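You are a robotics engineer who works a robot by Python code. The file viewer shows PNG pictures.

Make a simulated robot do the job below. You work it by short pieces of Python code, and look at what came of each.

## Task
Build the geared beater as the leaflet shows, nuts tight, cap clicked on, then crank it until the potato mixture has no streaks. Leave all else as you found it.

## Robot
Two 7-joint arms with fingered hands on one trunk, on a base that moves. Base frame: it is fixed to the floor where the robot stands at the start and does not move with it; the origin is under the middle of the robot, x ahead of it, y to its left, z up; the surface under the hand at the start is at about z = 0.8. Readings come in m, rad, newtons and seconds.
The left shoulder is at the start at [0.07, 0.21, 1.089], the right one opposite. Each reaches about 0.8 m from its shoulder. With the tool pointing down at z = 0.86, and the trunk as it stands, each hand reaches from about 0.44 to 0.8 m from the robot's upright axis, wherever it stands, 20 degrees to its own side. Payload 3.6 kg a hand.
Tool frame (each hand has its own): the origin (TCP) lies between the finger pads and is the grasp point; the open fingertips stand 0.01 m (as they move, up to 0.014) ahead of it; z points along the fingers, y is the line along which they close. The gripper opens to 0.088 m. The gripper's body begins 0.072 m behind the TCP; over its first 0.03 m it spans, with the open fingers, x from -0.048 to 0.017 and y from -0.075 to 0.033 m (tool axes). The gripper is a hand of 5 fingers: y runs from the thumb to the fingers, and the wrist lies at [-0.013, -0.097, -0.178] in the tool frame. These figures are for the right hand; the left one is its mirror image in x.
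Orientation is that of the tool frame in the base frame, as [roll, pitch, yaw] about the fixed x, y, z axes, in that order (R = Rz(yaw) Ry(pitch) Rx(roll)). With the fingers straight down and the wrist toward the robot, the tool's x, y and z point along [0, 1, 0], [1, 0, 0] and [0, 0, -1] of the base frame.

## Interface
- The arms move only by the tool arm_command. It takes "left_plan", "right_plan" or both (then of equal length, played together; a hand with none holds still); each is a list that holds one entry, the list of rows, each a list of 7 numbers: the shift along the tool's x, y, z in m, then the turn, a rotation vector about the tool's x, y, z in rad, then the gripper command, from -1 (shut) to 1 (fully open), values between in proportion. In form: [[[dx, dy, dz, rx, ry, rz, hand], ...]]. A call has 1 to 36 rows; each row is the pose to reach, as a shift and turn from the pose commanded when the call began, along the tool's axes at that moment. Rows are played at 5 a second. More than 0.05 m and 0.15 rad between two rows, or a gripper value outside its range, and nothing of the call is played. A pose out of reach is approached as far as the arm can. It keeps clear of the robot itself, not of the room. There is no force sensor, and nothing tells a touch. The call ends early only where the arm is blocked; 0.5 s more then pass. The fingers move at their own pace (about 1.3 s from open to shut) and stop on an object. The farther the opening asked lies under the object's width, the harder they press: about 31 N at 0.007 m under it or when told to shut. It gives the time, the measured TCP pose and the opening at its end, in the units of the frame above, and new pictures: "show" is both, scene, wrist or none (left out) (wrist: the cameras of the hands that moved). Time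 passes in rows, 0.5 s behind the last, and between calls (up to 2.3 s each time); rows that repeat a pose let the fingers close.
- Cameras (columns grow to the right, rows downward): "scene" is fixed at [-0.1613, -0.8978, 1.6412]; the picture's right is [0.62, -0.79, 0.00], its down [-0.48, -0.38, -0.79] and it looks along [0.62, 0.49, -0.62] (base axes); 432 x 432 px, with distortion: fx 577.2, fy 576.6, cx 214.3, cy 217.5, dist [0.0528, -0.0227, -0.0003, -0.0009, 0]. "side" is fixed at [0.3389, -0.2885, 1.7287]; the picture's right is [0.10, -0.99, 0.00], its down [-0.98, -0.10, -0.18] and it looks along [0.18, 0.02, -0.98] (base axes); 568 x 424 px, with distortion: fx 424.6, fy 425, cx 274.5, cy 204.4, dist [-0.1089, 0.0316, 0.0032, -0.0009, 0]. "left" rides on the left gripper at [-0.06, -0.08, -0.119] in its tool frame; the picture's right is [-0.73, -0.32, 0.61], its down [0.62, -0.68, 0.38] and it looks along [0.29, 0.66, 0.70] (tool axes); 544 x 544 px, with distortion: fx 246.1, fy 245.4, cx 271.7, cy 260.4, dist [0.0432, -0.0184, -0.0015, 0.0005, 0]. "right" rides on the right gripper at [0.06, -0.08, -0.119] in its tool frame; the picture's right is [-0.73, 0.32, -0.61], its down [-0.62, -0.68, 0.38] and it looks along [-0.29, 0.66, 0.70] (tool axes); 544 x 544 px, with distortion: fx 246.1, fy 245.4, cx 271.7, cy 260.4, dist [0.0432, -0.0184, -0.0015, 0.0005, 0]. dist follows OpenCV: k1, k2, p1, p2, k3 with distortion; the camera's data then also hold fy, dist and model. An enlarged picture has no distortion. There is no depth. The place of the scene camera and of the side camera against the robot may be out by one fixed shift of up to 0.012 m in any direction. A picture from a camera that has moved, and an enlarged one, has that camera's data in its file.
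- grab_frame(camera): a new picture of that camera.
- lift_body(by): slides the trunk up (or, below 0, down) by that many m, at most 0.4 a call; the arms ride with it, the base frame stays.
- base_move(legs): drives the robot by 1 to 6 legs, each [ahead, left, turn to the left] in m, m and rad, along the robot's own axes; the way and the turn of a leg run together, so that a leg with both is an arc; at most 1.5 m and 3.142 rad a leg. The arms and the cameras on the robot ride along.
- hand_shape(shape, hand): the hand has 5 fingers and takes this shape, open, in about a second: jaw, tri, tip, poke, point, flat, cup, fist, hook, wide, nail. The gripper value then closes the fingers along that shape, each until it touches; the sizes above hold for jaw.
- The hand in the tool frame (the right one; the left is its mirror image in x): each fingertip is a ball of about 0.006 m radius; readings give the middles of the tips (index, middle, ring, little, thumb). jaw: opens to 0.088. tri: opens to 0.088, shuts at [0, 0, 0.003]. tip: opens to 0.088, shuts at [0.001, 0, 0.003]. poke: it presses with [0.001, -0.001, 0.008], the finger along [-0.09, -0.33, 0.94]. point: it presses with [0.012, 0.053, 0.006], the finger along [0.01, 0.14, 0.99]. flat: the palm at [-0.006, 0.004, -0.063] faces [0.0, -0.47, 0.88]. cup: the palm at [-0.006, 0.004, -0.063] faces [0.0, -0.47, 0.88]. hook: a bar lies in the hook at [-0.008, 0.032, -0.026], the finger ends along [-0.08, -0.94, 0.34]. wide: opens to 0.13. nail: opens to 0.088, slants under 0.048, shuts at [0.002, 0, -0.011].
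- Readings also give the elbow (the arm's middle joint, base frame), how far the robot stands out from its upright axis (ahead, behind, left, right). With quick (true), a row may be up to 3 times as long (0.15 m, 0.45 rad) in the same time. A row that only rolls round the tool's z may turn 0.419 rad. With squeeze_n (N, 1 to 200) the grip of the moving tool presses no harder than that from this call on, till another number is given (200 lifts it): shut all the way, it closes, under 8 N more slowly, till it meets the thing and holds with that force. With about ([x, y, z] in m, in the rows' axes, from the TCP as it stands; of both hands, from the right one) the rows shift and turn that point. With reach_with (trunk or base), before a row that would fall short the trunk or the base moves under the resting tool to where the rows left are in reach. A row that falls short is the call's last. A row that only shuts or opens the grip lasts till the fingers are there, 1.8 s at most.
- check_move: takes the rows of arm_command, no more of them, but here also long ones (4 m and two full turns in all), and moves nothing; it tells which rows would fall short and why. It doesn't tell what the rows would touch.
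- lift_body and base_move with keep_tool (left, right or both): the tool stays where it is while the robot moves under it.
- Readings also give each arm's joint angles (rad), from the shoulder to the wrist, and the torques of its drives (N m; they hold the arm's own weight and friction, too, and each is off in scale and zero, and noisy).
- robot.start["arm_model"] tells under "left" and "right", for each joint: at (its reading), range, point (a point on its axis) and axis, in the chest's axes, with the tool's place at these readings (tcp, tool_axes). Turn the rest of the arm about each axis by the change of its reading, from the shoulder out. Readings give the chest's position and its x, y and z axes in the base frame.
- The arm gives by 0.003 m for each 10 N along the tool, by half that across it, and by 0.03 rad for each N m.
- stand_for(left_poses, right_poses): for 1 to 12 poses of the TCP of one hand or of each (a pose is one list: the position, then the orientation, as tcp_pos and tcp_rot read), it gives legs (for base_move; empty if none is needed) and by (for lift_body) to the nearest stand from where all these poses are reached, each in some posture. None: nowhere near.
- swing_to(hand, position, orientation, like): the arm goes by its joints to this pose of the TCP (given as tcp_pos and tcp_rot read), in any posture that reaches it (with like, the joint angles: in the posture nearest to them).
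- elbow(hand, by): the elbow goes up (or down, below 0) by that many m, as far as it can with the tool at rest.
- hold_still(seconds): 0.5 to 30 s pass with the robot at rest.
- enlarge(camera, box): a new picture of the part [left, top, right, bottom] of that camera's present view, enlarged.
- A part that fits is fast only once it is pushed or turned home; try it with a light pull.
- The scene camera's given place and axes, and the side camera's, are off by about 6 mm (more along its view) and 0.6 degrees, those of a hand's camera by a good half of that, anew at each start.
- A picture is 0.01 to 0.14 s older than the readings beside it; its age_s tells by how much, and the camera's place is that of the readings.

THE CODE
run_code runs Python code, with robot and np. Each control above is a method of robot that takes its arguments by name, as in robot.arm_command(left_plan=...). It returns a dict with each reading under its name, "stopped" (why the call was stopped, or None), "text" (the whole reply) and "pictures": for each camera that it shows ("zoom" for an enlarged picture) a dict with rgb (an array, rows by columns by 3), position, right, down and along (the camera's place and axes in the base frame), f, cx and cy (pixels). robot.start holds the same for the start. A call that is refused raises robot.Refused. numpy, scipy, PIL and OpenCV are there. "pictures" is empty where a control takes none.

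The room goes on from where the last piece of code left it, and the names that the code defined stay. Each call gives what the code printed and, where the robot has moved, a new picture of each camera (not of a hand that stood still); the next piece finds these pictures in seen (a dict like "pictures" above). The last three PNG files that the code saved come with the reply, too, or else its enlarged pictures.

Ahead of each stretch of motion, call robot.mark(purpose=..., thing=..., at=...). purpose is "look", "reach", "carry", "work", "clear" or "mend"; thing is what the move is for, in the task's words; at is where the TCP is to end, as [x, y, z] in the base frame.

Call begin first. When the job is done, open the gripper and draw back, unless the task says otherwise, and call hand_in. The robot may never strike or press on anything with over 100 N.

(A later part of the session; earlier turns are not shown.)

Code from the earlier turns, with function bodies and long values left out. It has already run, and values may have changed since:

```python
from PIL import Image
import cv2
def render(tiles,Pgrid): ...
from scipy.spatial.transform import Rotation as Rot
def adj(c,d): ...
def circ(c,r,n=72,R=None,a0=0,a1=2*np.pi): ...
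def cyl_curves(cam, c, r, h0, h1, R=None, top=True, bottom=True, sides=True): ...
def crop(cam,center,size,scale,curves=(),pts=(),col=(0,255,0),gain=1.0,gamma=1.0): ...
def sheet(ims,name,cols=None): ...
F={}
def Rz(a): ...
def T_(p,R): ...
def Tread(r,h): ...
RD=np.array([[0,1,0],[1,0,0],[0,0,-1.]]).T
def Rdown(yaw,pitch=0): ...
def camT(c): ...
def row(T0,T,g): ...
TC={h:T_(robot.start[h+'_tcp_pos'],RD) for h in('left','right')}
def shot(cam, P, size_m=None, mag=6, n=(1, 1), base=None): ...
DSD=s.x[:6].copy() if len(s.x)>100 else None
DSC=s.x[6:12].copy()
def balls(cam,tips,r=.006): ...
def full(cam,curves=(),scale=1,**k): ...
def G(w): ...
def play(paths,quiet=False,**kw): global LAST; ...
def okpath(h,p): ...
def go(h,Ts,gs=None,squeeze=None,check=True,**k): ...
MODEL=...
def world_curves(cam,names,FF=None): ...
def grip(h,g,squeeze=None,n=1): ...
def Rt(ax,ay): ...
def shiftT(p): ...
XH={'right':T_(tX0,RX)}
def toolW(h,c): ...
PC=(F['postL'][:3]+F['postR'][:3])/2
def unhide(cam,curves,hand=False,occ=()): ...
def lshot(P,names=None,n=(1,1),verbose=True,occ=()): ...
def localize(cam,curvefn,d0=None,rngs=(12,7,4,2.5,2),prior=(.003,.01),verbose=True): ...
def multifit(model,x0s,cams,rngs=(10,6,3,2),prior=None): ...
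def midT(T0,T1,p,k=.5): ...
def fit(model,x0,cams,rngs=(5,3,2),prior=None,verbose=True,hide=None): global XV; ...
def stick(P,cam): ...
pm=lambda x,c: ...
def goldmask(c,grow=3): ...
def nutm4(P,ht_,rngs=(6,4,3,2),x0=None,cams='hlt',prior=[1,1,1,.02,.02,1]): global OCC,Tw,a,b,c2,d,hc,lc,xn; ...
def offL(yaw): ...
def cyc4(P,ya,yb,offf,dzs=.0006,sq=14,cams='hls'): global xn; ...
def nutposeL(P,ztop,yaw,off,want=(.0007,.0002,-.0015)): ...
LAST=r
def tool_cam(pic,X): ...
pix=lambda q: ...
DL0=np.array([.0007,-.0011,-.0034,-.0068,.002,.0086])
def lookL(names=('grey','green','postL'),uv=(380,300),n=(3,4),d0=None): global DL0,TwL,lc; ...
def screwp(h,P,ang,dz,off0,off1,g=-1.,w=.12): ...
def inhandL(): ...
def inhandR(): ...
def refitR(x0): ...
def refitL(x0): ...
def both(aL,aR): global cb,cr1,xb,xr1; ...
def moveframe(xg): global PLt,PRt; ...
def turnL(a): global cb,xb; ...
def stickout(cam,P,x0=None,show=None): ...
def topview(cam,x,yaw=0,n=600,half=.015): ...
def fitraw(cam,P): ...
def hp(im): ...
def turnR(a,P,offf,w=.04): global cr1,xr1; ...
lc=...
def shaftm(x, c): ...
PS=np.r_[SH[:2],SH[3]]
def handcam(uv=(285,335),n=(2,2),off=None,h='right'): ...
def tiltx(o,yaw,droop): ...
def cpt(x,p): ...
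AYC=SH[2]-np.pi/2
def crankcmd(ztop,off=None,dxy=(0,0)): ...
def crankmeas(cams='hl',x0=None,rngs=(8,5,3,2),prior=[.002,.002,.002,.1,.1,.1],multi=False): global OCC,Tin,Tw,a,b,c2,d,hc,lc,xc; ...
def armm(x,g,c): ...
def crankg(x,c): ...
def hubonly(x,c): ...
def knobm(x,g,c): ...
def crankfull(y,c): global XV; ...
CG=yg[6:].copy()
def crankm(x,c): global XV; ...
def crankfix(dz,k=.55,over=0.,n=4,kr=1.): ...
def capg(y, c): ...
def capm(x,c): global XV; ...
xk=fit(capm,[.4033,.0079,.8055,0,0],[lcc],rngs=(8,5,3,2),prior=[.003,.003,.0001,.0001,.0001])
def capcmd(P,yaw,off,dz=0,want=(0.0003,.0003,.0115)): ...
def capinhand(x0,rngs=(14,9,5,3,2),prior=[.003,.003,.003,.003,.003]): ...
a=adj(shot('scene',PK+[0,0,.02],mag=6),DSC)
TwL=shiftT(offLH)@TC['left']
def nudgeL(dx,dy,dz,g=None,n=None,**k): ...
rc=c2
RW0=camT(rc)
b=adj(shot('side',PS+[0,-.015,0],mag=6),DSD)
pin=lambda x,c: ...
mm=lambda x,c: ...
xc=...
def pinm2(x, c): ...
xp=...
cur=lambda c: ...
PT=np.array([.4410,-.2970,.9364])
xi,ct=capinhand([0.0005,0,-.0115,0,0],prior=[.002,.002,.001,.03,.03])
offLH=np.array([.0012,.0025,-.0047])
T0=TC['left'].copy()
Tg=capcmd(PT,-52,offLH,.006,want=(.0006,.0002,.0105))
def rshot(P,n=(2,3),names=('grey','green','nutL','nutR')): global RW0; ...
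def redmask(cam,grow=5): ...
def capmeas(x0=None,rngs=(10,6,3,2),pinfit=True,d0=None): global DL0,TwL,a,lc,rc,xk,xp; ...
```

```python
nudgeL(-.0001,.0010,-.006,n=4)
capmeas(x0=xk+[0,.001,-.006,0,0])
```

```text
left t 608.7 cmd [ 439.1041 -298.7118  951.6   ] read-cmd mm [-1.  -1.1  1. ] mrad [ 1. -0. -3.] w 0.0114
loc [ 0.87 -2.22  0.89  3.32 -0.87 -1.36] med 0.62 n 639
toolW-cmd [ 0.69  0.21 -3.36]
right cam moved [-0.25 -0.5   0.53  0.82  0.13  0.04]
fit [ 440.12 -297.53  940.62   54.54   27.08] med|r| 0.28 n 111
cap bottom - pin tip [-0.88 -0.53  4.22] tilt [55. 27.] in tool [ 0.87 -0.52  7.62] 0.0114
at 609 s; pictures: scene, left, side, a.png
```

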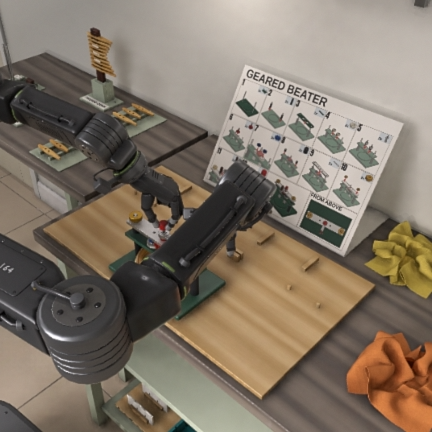

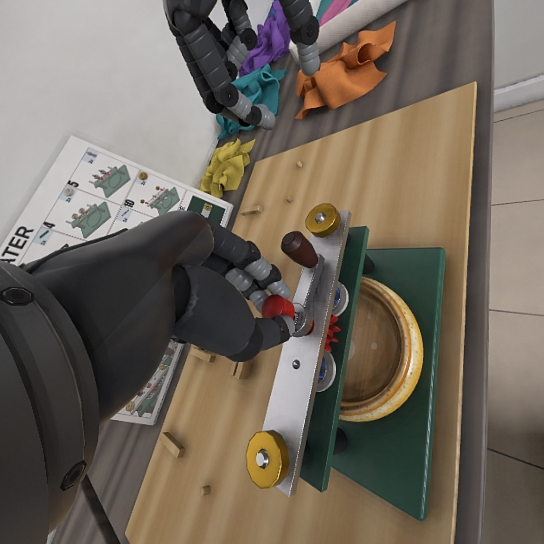

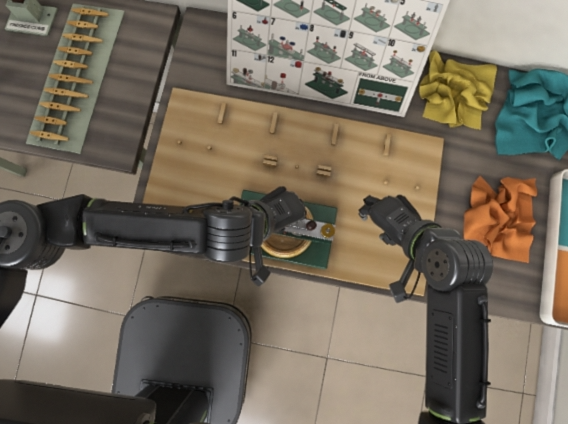

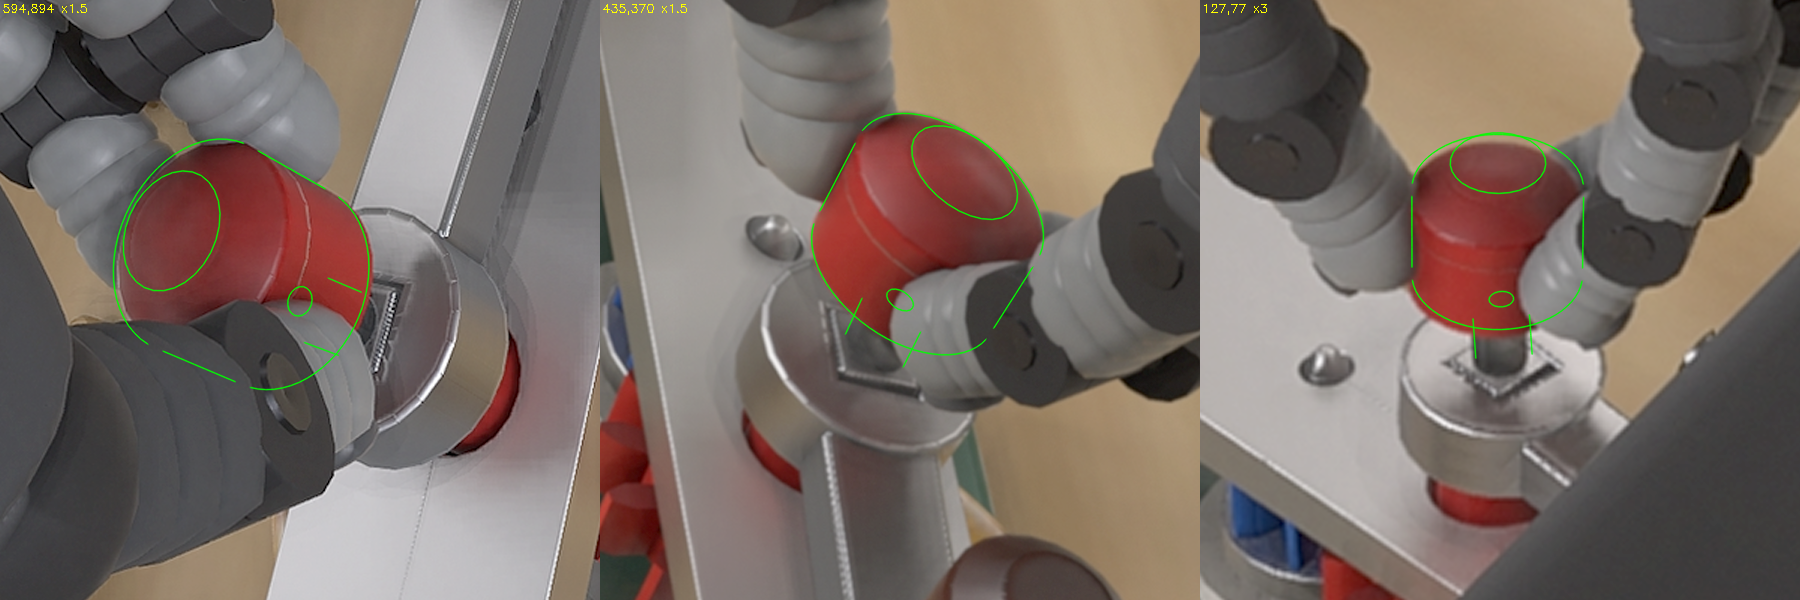

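```python
nudgeL(.0006,.0005,-.0048,n=4)
capmeas(x0=xk+[0.0006,.0005,-.005,0,0])
```

```text
left t 609.8 cmd [ 439.7041 -298.2118  946.8   ] read-cmd mm [-1.3 -1.  -0.5] mrad [ 3.  1. -3.] w 0.0114
loc [ 0.58 -1.53  1.04  1.44 -2.92 -0.78] med 0.6 n 617
toolW-cmd [ 0.43  0.46 -4.33]
right cam moved [-0.1  -0.19  0.4   0.11 -0.04  0.11]
fit [ 440.49 -296.72  934.45   65.64   35.19] med|r| 0.33 n 122
cap bottom - pin tip [-0.51  0.28 -1.95] tilt [66. 35.] in tool [ 0.93 -0.57  8.01] 0.0114
at 610 s; pictures: scene, left, side, a.png
```

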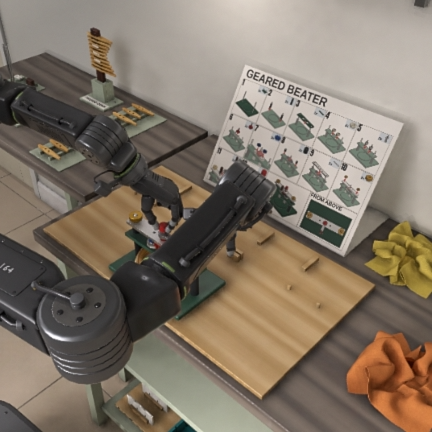

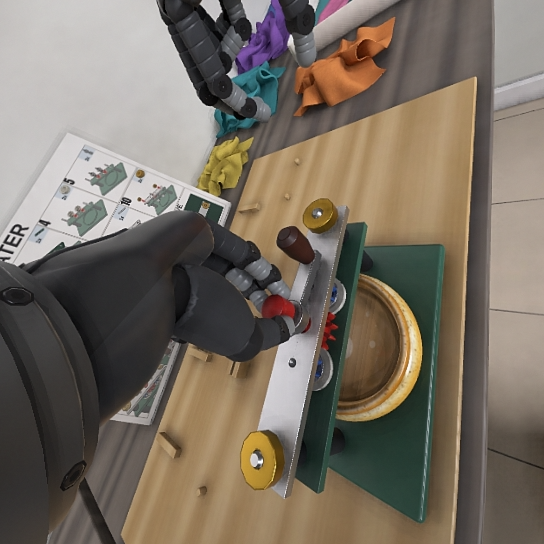

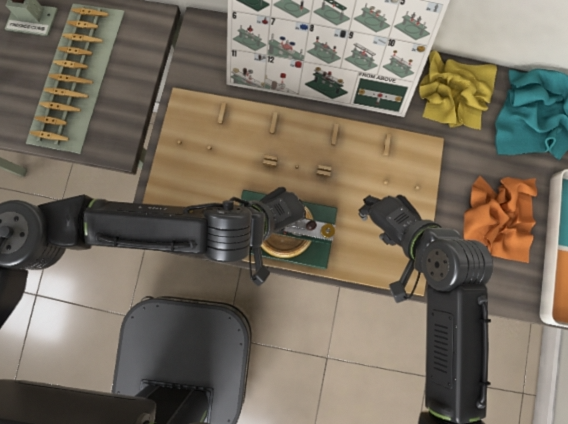

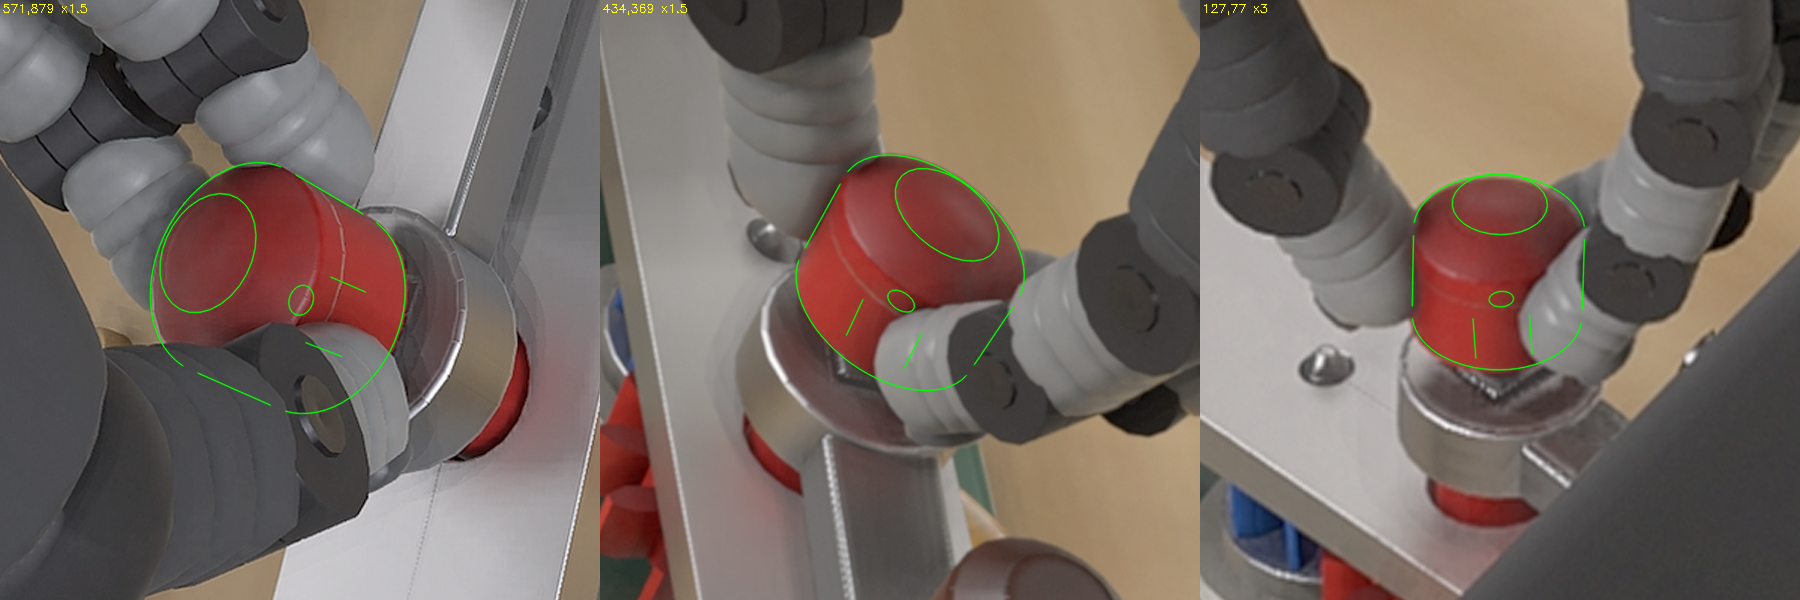

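```python
robot.mark(purpose='work',thing='red cap',at=(TC['left'][:3,3]-[0,0,.008]).round(4).tolist())
T0=TC['left'].copy(); piv=xk[:3]-(TwL[:3,3]-T0[:3,3]); rv=np.array([-.04,-.025,0]); e=np.array([.0001,.0007,-.0078]); p=[]
for u_ in np.arange(1,6)/5:
    uz=u_*u_*(3-2*u_); R=Rot.from_rotvec(rv*u_).as_matrix(); p.append((T_(piv+R@(T0[:3,3]-piv)+e*[u_,u_,uz],R@T0[:3,:3]),-1.))
assert okpath('left',p); play({'left':p})
capmeas(x0=np.r_[xk[:3]+[0,.0005,-.005],.03,.01]); print(LAST['left_joint torques'])
```

```text
left t 611.2 cmd [ 439.6034 -297.1908  939.0235] read-cmd mm [-1.  -0.7  4. ] mrad [-2.  1. -1.] w 0.01
loc [ 0.73 -1.56 -0.26  2.11 -2.56  0.32] med 0.61 n 605
toolW-cmd [ 0.71  1.11 -1.44]
right cam moved [-0.34 -0.27  0.46  0.63 -0.07  0.16]
fit [ 440.59 -294.96  929.76   20.18   18.47] med|r| 0.39 n 128
cap bottom - pin tip [-0.41  2.04 -6.64] tilt [20. 18.] in tool [ 0.98 -1.05  7.78] 0.01
[11.13, 0.58, 4.86, 0.5, 0.06, 0.26, -0.04]
at 611 s; pictures: scene, left, side, a.png
```

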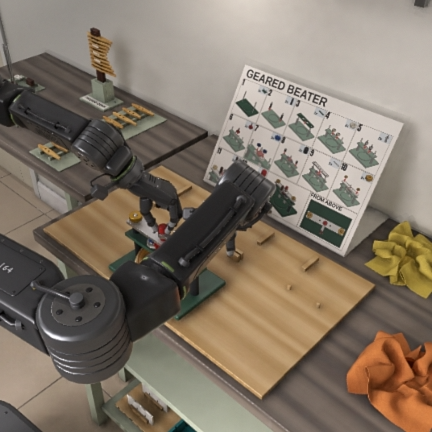

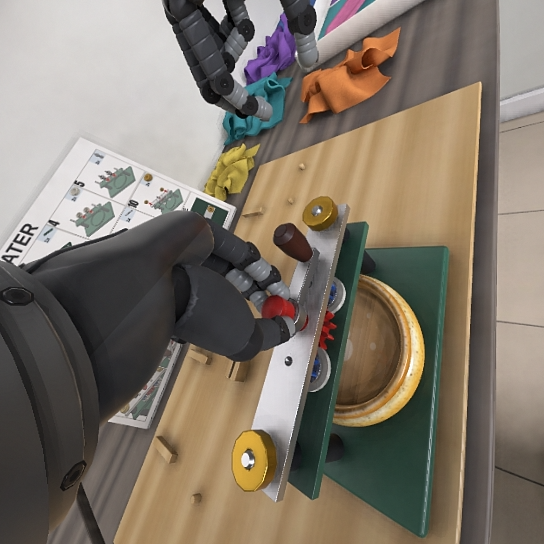

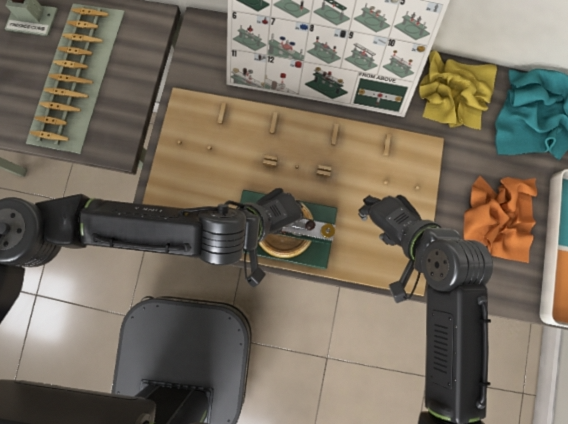

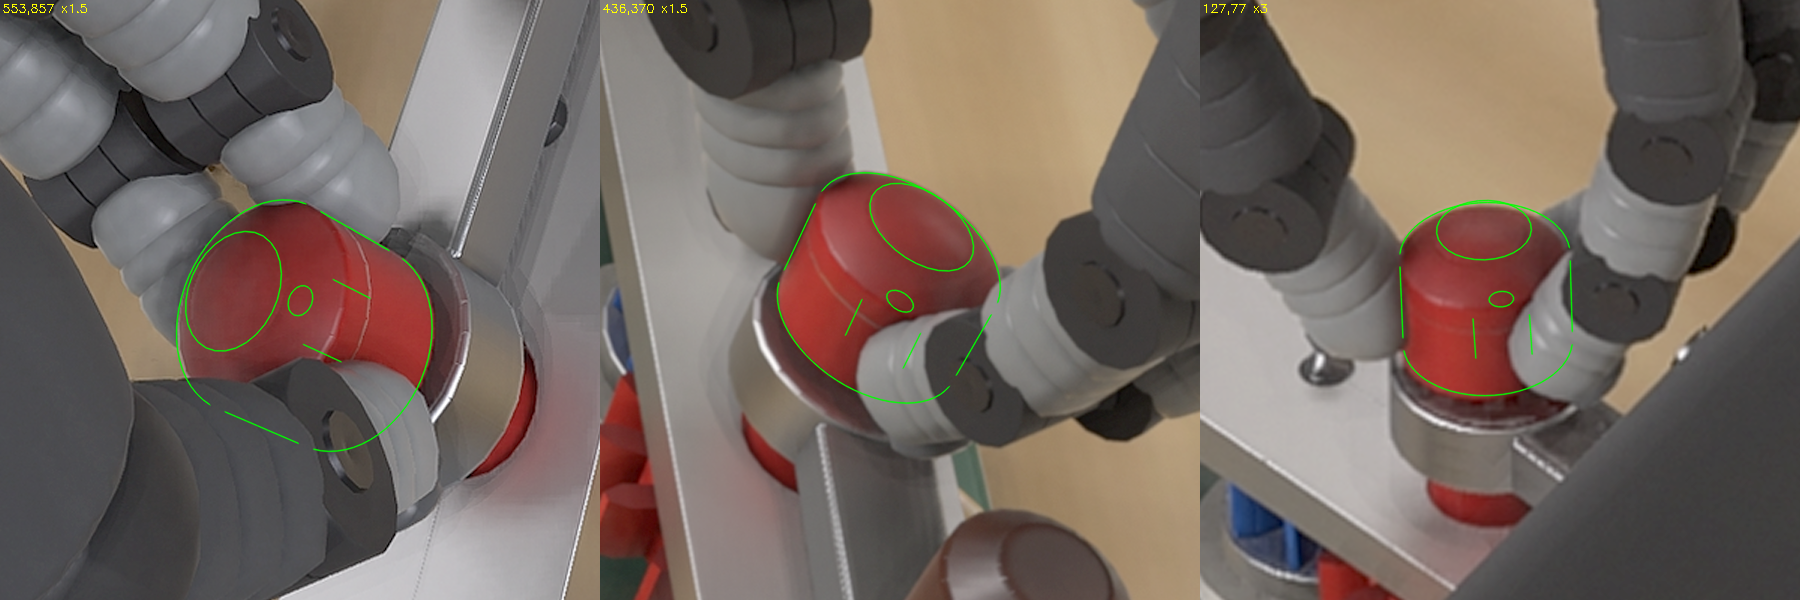

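```python
nudgeL(0,-.0002,-.0036,n=4,squeeze_n=18)
capmeas(x0=xk+[0,0,-.001,0,0]); print(LAST['left_joint torques'],LAST['left_fingertips'])
```

```text
left t 612.3 cmd [ 439.6034 -297.3908  935.4235] read-cmd mm [-0.4  0.6  5.8] mrad [-4. -2.  1.] w 0.0099
loc [ 0.22 -2.28 -0.93  2.6  -4.44 -0.57] med 0.6 n 623
toolW-cmd [ 1.01  1.45 -0.07]
right cam moved [-0.51 -0.19  0.59  0.85  0.1   0.17]
fit [ 440.88 -294.85  928.49   22.74    7.37] med|r| 0.26 n 124
cap bottom - pin tip [-0.12  2.15 -7.91] tilt [23.  7.] in tool [ 0.93 -1.02  6.82] 0.0099
[8.9, 0.57, 3.66, 0.1, 0.22, -0.3, -0.04] [[-0.0088, 0.0081, 0.002], [0.0074, 0.009, 0.0023], [0.022, -0.0039, -0.0551], [0.0308, -0.0046, -0.0591], [0.0004, -0.0124, 0.002]]
at 612 s; pictures: scene, side, a.png
```

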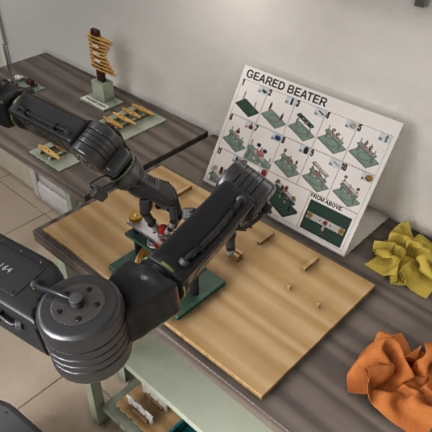

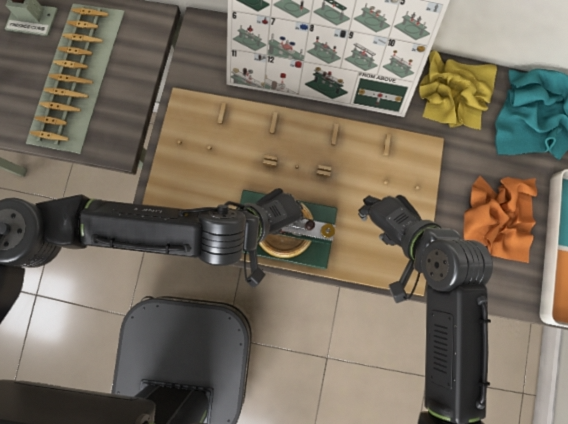

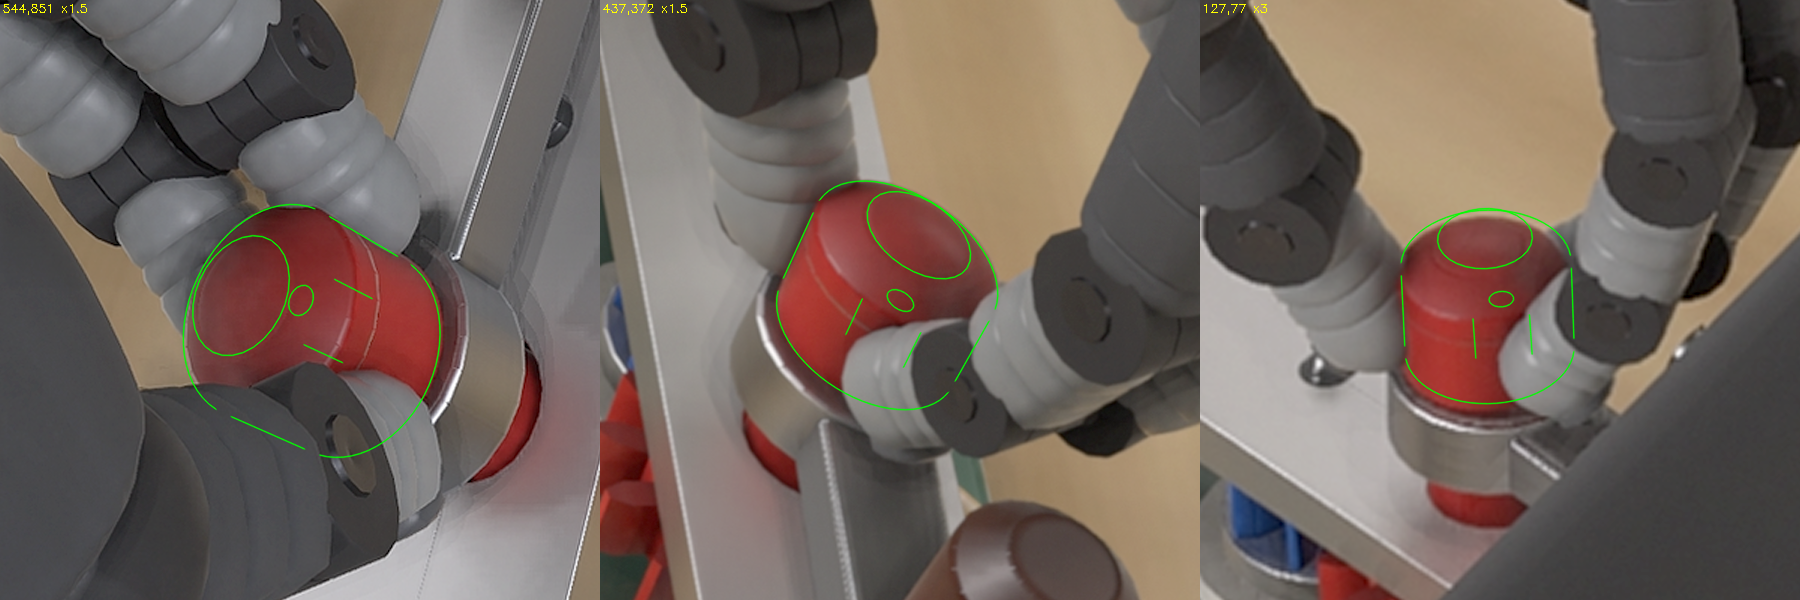

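```python
nudgeL(0,0,-.0022,n=3)
capmeas(x0=xk+[0,0,-.0003,0,0]); zpress=xk[2]; print(LAST['left_joint torques'])
imA=np.array(Image.open('a.png'))
nudgeL(0,0,.0122,n=6,squeeze_n=14)
capmeas(x0=xk+[0,0,.002,0,0]); print(LAST['left_joint torques'])
imB=np.array(Image.open('a.png')); sheet([imA,imB],'a.png',1)
```

```text
left t 613.0 cmd [ 439.6034 -297.3908  933.2235] read-cmd mm [-0.4  0.4  7.8] mrad [-4. -2.  1.] w 0.0103
loc [ 0.37 -2.13 -0.83  3.14 -3.05 -0.56] med 0.62 n 624
toolW-cmd [1.05 1.31 1.95]
right cam moved [-0.42  0.33  0.2   0.35  0.22  0.23]
fit [ 440.89 -295.14  928.19    6.42    6.25] med|r| 0.27 n 132
cap bottom - pin tip [-0.11  1.86 -8.21] tilt [6. 6.] in tool [ 0.82 -0.93  6.94] 0.0103
[8.56, -0.09, 2.14, -0.57, 0.31, -0.53, -0.1]
left t 614.4 cmd [ 439.6034 -297.3908  945.4235] read-cmd mm [ 1.   0.3 -1.2] mrad [ 2.  4. -0.] w 0.0099
loc [-0.5  -2.22 -0.82  3.88 -1.1  -0.07] med 0.63 n 665
toolW-cmd [ 1.54  1.11 -7.06]
right cam moved [-0.05 -0.3   0.45  0.31 -0.3   0.48]
fit [ 440.85 -295.55  930.86    8.45    4.93] med|r| 0.34 n 124
cap bottom - pin tip [-0.15  1.45 -5.54] tilt [8. 5.] in tool [ 0.29 -1.06  7.47] 0.0099
[15.41, 0.09, 9.15, 0.7, -0.75, 1.1, 0.03]
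at 614 s; pictures: scene, left, side, a.png
```

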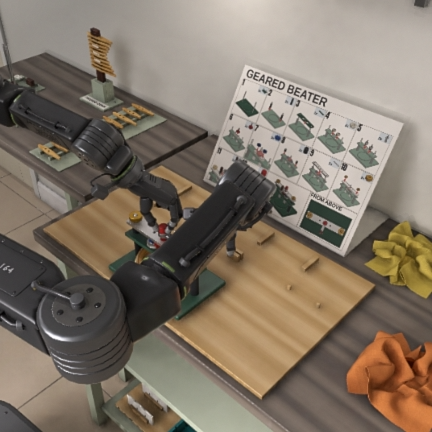

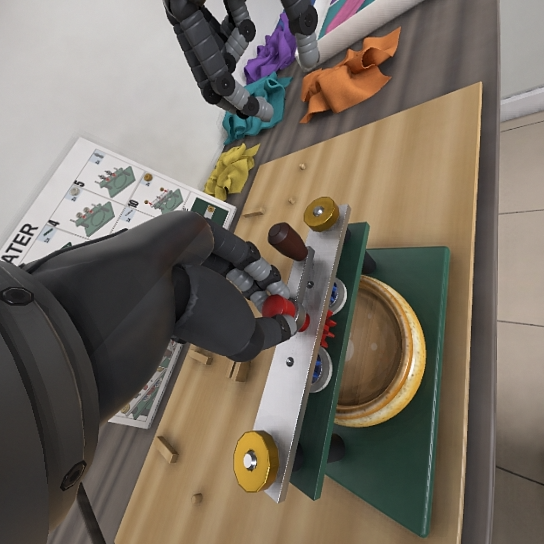

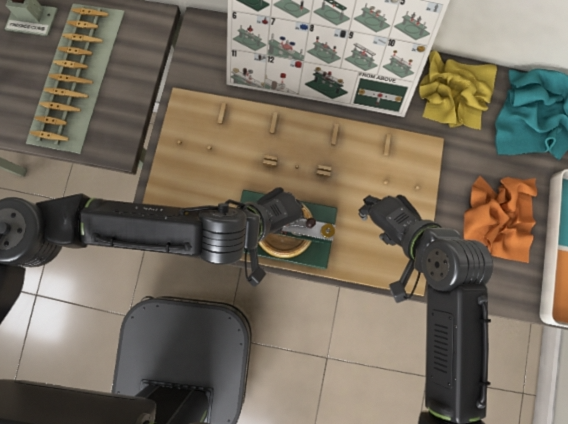

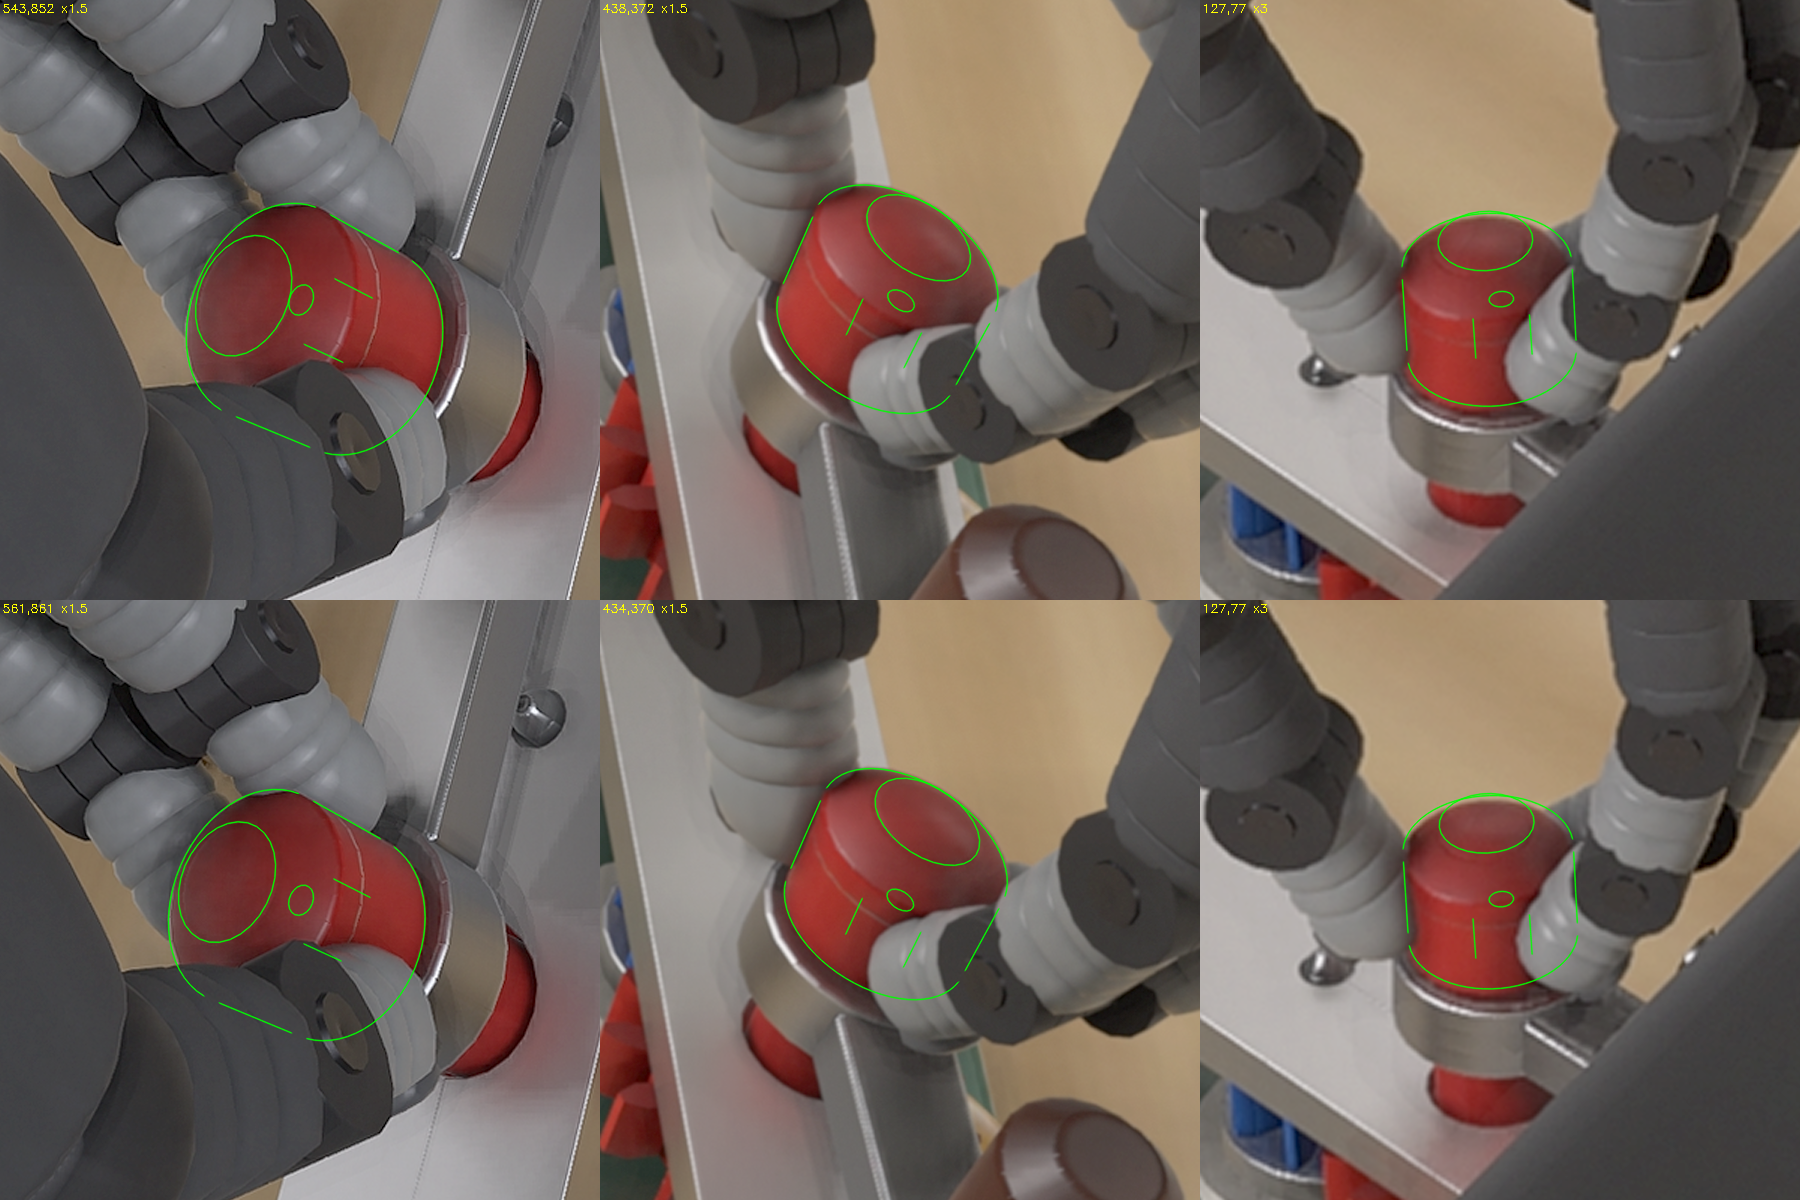

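```python
robot.mark(purpose='clear',thing='red cap',at=[.42,-.05,.99])
T0=shiftT([0,0,-.0055])@TC['left']
play({'left':[(shiftT([0,0,.003])@T0,-1.),(T0,-1.)]},quiet=True)
play({'left':[(T0,G(.026))]},quiet=True)
Tp=T_(np.array([.42,-.05,.99]),Rdown(-60,0))
go('left',[shiftT([0,.003,.045])@T0,midT(T0,Tp,[.435,-.22,.995],.4),Tp],[G(.026),G(.03),G(.05)],blend=.015)
rc=rshot((150,190))
b=adj(shot('side',PC,n=(2,2)),DSD)
xg=fit(MODEL['grey'],F['grey'],[b],rngs=(6,3,2),prior=[1,1,.00001,.0001,.0001,1]); print((xg-F['grey'])*1000)
def crank3(x,c): return knobm(x,CG[4:],c)+hubonly(x,c)[5:]+armm(x,CG[:4],c)
xk=fit(capm,[.4408,-.296,.9282,.02,0],[dict(c,mask=redmask(c)) for c in(rc,b)],rngs=(8,5,3,2),prior=[.002,.002,.002,.05,.05])
xc=multifit(crank3,[np.r_[.4408,-.2965,.9275,t,0,np.radians(-96)+dy] for t in(.04,.07,.1) for dy in(0,-.04,.04,-.08,.08)],[rc,b],rngs=(8,5,3,2),prior=[.001,.001,.001,.05,.02,.1]); print(np.degrees(xc[5]),'knob top',cpt(xc,[CG[4],0,CG[5]]))
cur=lambda c:crank3(xc,c)+capm(xk,c)
sheet([crop(rc,PS+[0,-.02,0.005],560,1.3,cur(rc),gamma=.7),crop(b,PC,480,1.5,cur(b),gamma=.9)],'a.png')
B0=b
```

```text
left t 619.1 cmd [420. -50. 990.] read-cmd mm [-1.4  1.1  0.9] mrad [-3.  0.  1.] w 0.0493
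right cam moved [-0.05 -0.16  0.05  0.08  0.06 -0.23]
fit [ 440.82 -295.14  910.61   -1.      5.92  -89.28] med|r| 0.59 n 346
[ 0.2507  0.0118  0.0001  0.0005 -0.0011  4.7489]
fit [ 441.4  -296.52  928.41   54.96   13.07] med|r| 0.23 n 182
best 0.59 [  443.1   -297.89   926.11    72.63     9.13 -1635.04]
-93.68064739991874 knob top [ 0.4405 -0.345   0.954 ]
at 619 s; pictures: scene, left, side, a.png
```

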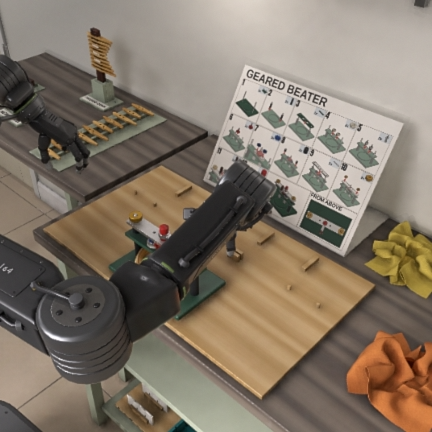

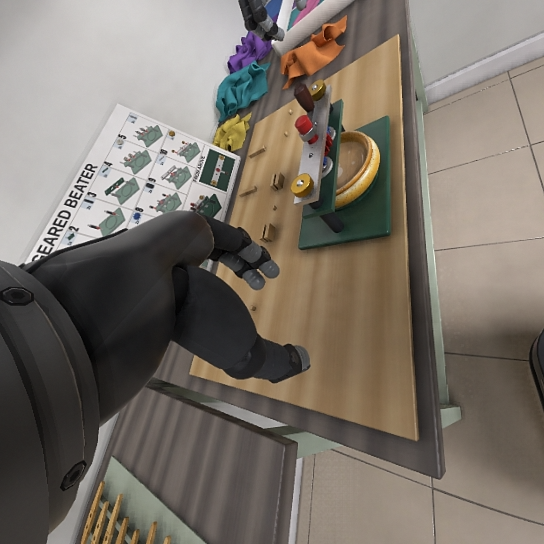

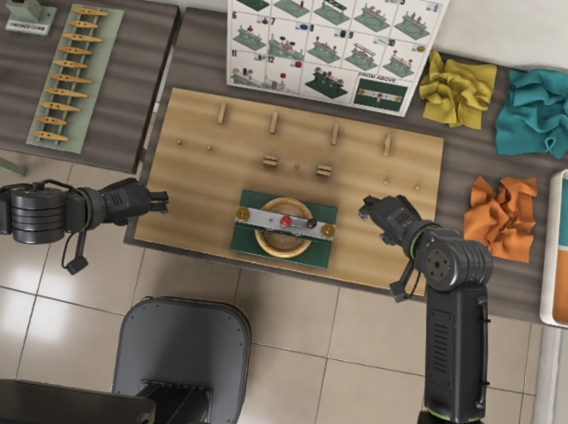

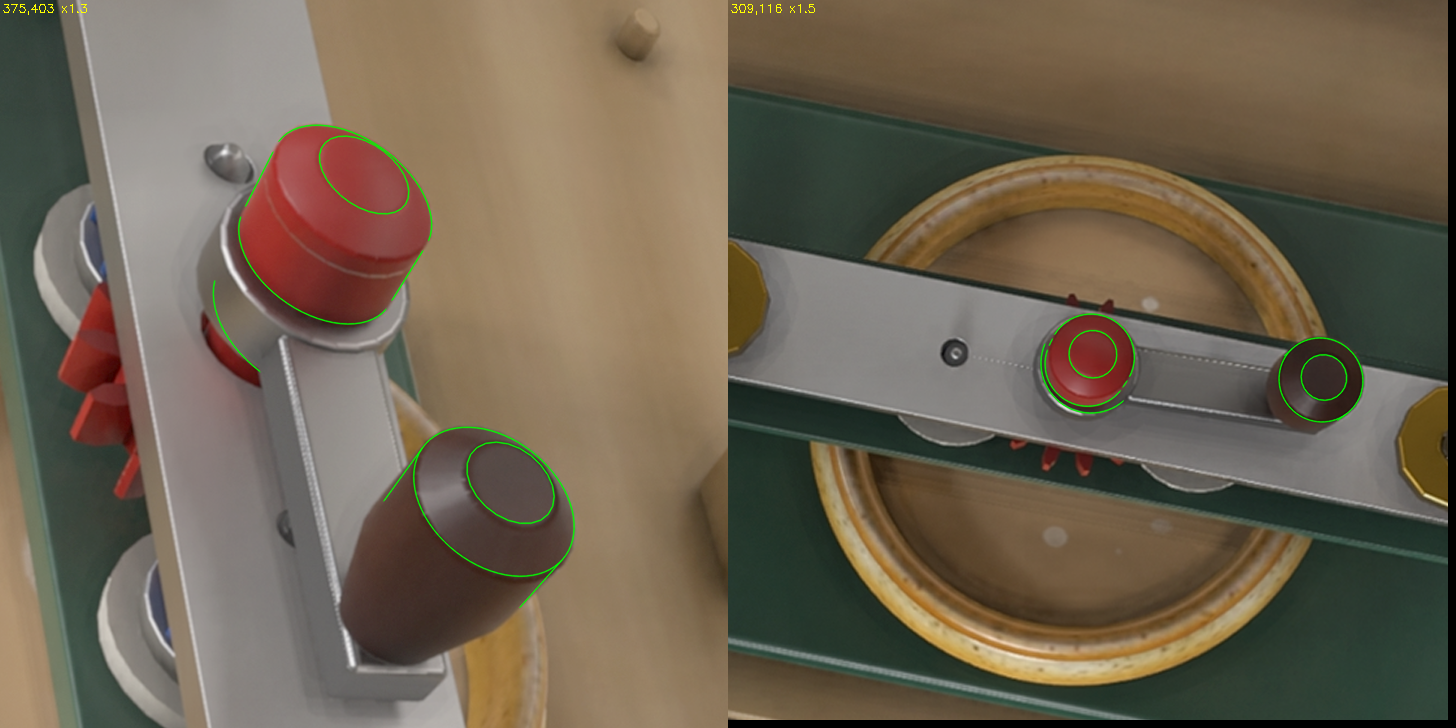

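```python
cam=shot('left',(320,150),mag=6,n=(2,3))
lc,dl=localize(cam,lambda c:world_curves(c,['grey','green','nutL','nutR']),np.array([-.001,.001,-.001,-.005,.005,.0077]),rngs=(20,12,6,3,2),prior=(.002,.004)); LW0=camT(lc)
PB=np.r_[F['grey'][:2],.847]
def flat(cam,z=.847,half=.07,n=620):
    g=np.stack(np.meshgrid(np.linspace(half,-half,n),np.linspace(half,-half,n)),-1)
    P=np.stack([g[...,1]+PB[0],g[...,0]+PB[1],0*g[...,0]+z],-1); return render([cam],P)
rcb=rshot((130,200),n=(2,2))
def enh(im,g=.8): return (np.clip(im/255.,0,1)**g*255).astype(np.uint8)
FL0=[flat(B0),flat(lc),flat(rcb)]
sheet([enh(i) for i in FL0],'a.png')
```

```text
loc [-3.01  1.82  1.76  5.45 -6.76  2.3 ] med 0.55 n 781
right cam moved [-0.12 -0.3   0.2   0.32  0.06 -0.13]
at 619 s; pictures: a.png
```

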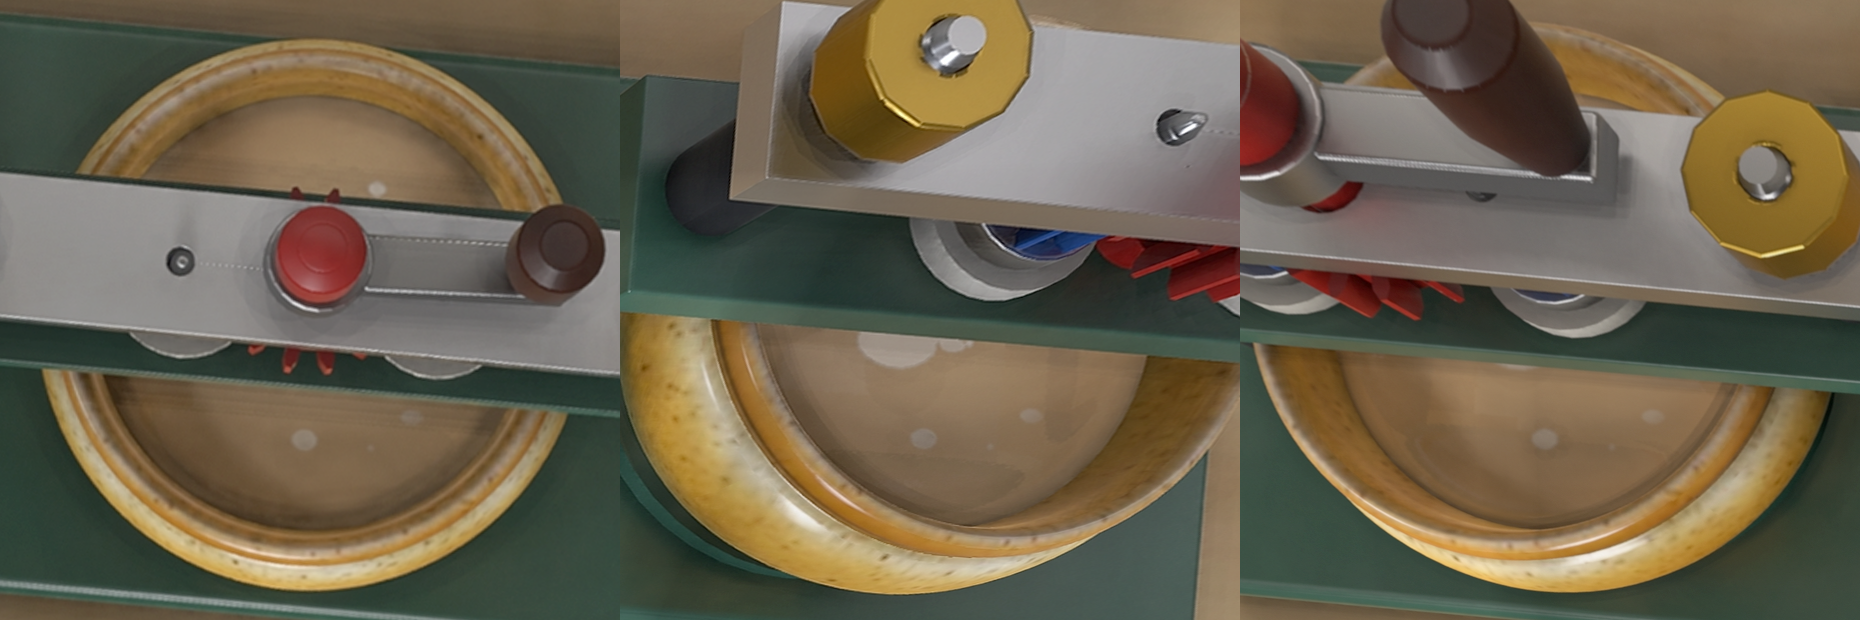

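```python
moveframe(xg)
PKn=np.array([.4402,-.3437,.9445]); offK=np.array([.0018,.004,-.003])
Tg=T_(PKn-offK,Rdown(40,0))
robot.mark(purpose='reach',thing='crank knob',at=Tg[:3,3].round(4).tolist())
go('right',[shiftT([0,-.01,.04])@Tg,shiftT([0,0,.022])@Tg,Tg],G(.031),blend=.012,v=.03)
def knobtop(x,c): # top centre, tilt
    R=Rt(x[3],x[4]); o=x[:3]; g=CG[4:]
    return [circ(o,g[2],24,R)]+cyl_curves(c,o,g[3],g[4]-g[1]-.009,g[4]-g[1],R=R,bottom=False)
def knobinhand(x0,rngs=(12,8,4,2)):
    cam=shot('right',(275,300),mag=5); ct=tool_cam(cam,T_(np.zeros(3),RD)@XH['right'])
    x=multifit(knobtop,[np.array(x0)+[dx,dy,0,0,0] for dx in(-.001,.001) for dy in(-.001,.001)],[ct],rngs=rngs,prior=[.003,.003,.001,.03,.03]); return x,ct
tl=Rz(-np.radians(40))@[.08,0,0]
xi,ct=knobinhand([0,0,.0095,tl[0],tl[1]])
lc=lshot((320,120),['grey','green','nutL'],n=(2,3),verbose=False)
sheet([full(ct,knobtop(xi,ct),gamma=.7),crop(lc,PKn,360,1.5,balls(lc,np.array(LAST['right_fingertips'])[[0,1,4]]@Tg[:3,:3].T+PKn),gamma=.7)],'a.png')
```

```text
right t 620.9 cmd [ 438.4 -347.7  947.5] read-cmd mm [-1.2  2.1  3.5] mrad [ 3. -2. -3.] w 0.0309
best 0.67 [ -2.07  -0.94   9.26 127.64 -18.03]
at 621 s; pictures: scene, right, side, a.png
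```

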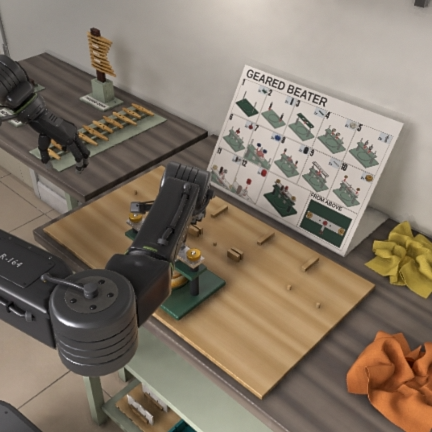

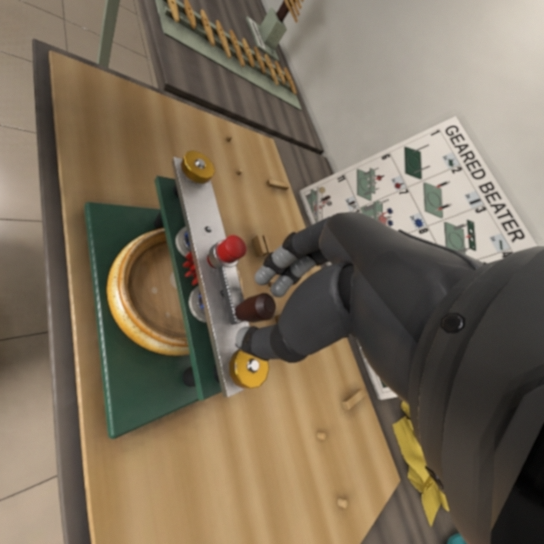

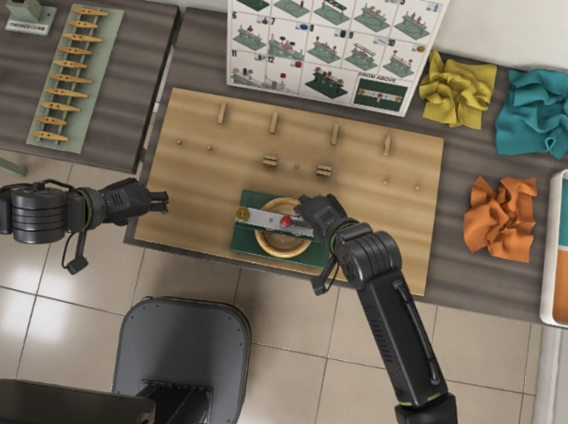

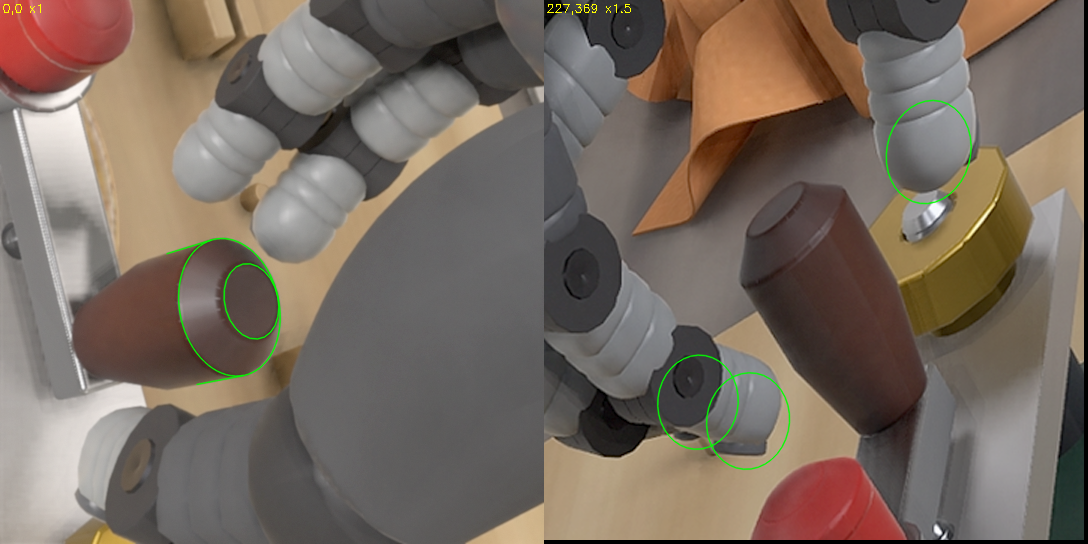

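```python
CC=np.array([.4408,-.2951]); offK=np.array([.0018,.0045,-.0025]); ZK=.9462; RK=Rdown(40,0)
def ckT(th,r,z=None): return T_(np.r_[CC+r*np.array([np.cos(th),np.sin(th)]),ZK if z is None else z]-offK,RK)
TH=np.arctan2(PKn[1]-CC[1],PKn[0]-CC[0]); print(np.degrees(TH))
robot.mark(purpose='work',thing='crank',at=ckT(TH-np.pi,.046)[:3,3].round(4).tolist())
play({'right':[(TC['right'].copy(),-1.)]},squeeze_n=7)
def arc(ang,n,r,r0=None,ease=True):
    k=np.arange(n); wt=np.minimum(1,np.minimum((k+.8)/2.2,(n-k-.35)/2.6)) if ease else np.ones(n); u=np.cumsum(wt)/wt.sum(); v=wt/wt.sum()*abs(ang)/.2
    out=[]
    for i in range(n):
        rr=r*(1+.02*v[i]**2) if i<n-1 else r
        if r0 is not None: rr+=(r0-r)*max(0,1-(i+1)/4)
        out.append((ckT(TH+ang*u[i],rr),-1.))
    return out
p=arc(-np.pi,18,.0458,r0=.0485); assert okpath('right',p)
play({'right':p}); TH-=np.pi
print(LAST['right_joint torques'],LAST['right_fingertips'])
def crankview(name='a.png'):
    global lc,b
    cam=shot('right',(240,300),mag=4); lc=lshot((330,140),['grey','green','nutL'],n=(2,3),verbose=True); b=adj(shot('side',PC,n=(2,2)),DSD)
    sheet([cv2.resize(enh(cam['rgb'],.7),(620,620)),crop(lc,np.r_[CC,.91],620,1,gamma=.7),enh(flat(lc)),enh(flat(b))],name,2)
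crankview()
```

```text
-90.7073193685443
right t 622.3 cmd [ 438.4 -347.7  947.5] read-cmd mm [-1.1  1.8  3.3] mrad [ 3. -2. -3.] w 0.012
right t 626.5 cmd [ 439.5654 -253.8035  948.7   ] read-cmd mm [-0.1  1.2  1.7] mrad [ 1. -1. -1.] w 0.0
[6.72, 0.62, 5.71, 0.22, -0.12, 0.58, 0.07] [[0.0068, 0.0032, 0.003], [-0.0069, 0.0022, 0.0029], [-0.0209, -0.005, -0.0548], [-0.0307, -0.005, -0.0596], [-0.0006, -0.0027, 0.0021]]
left cam moved [-0.2   0.07 -0.61 -0.14  0.26  0.67]
at 627 s; pictures: scene, right, side, a.png
```

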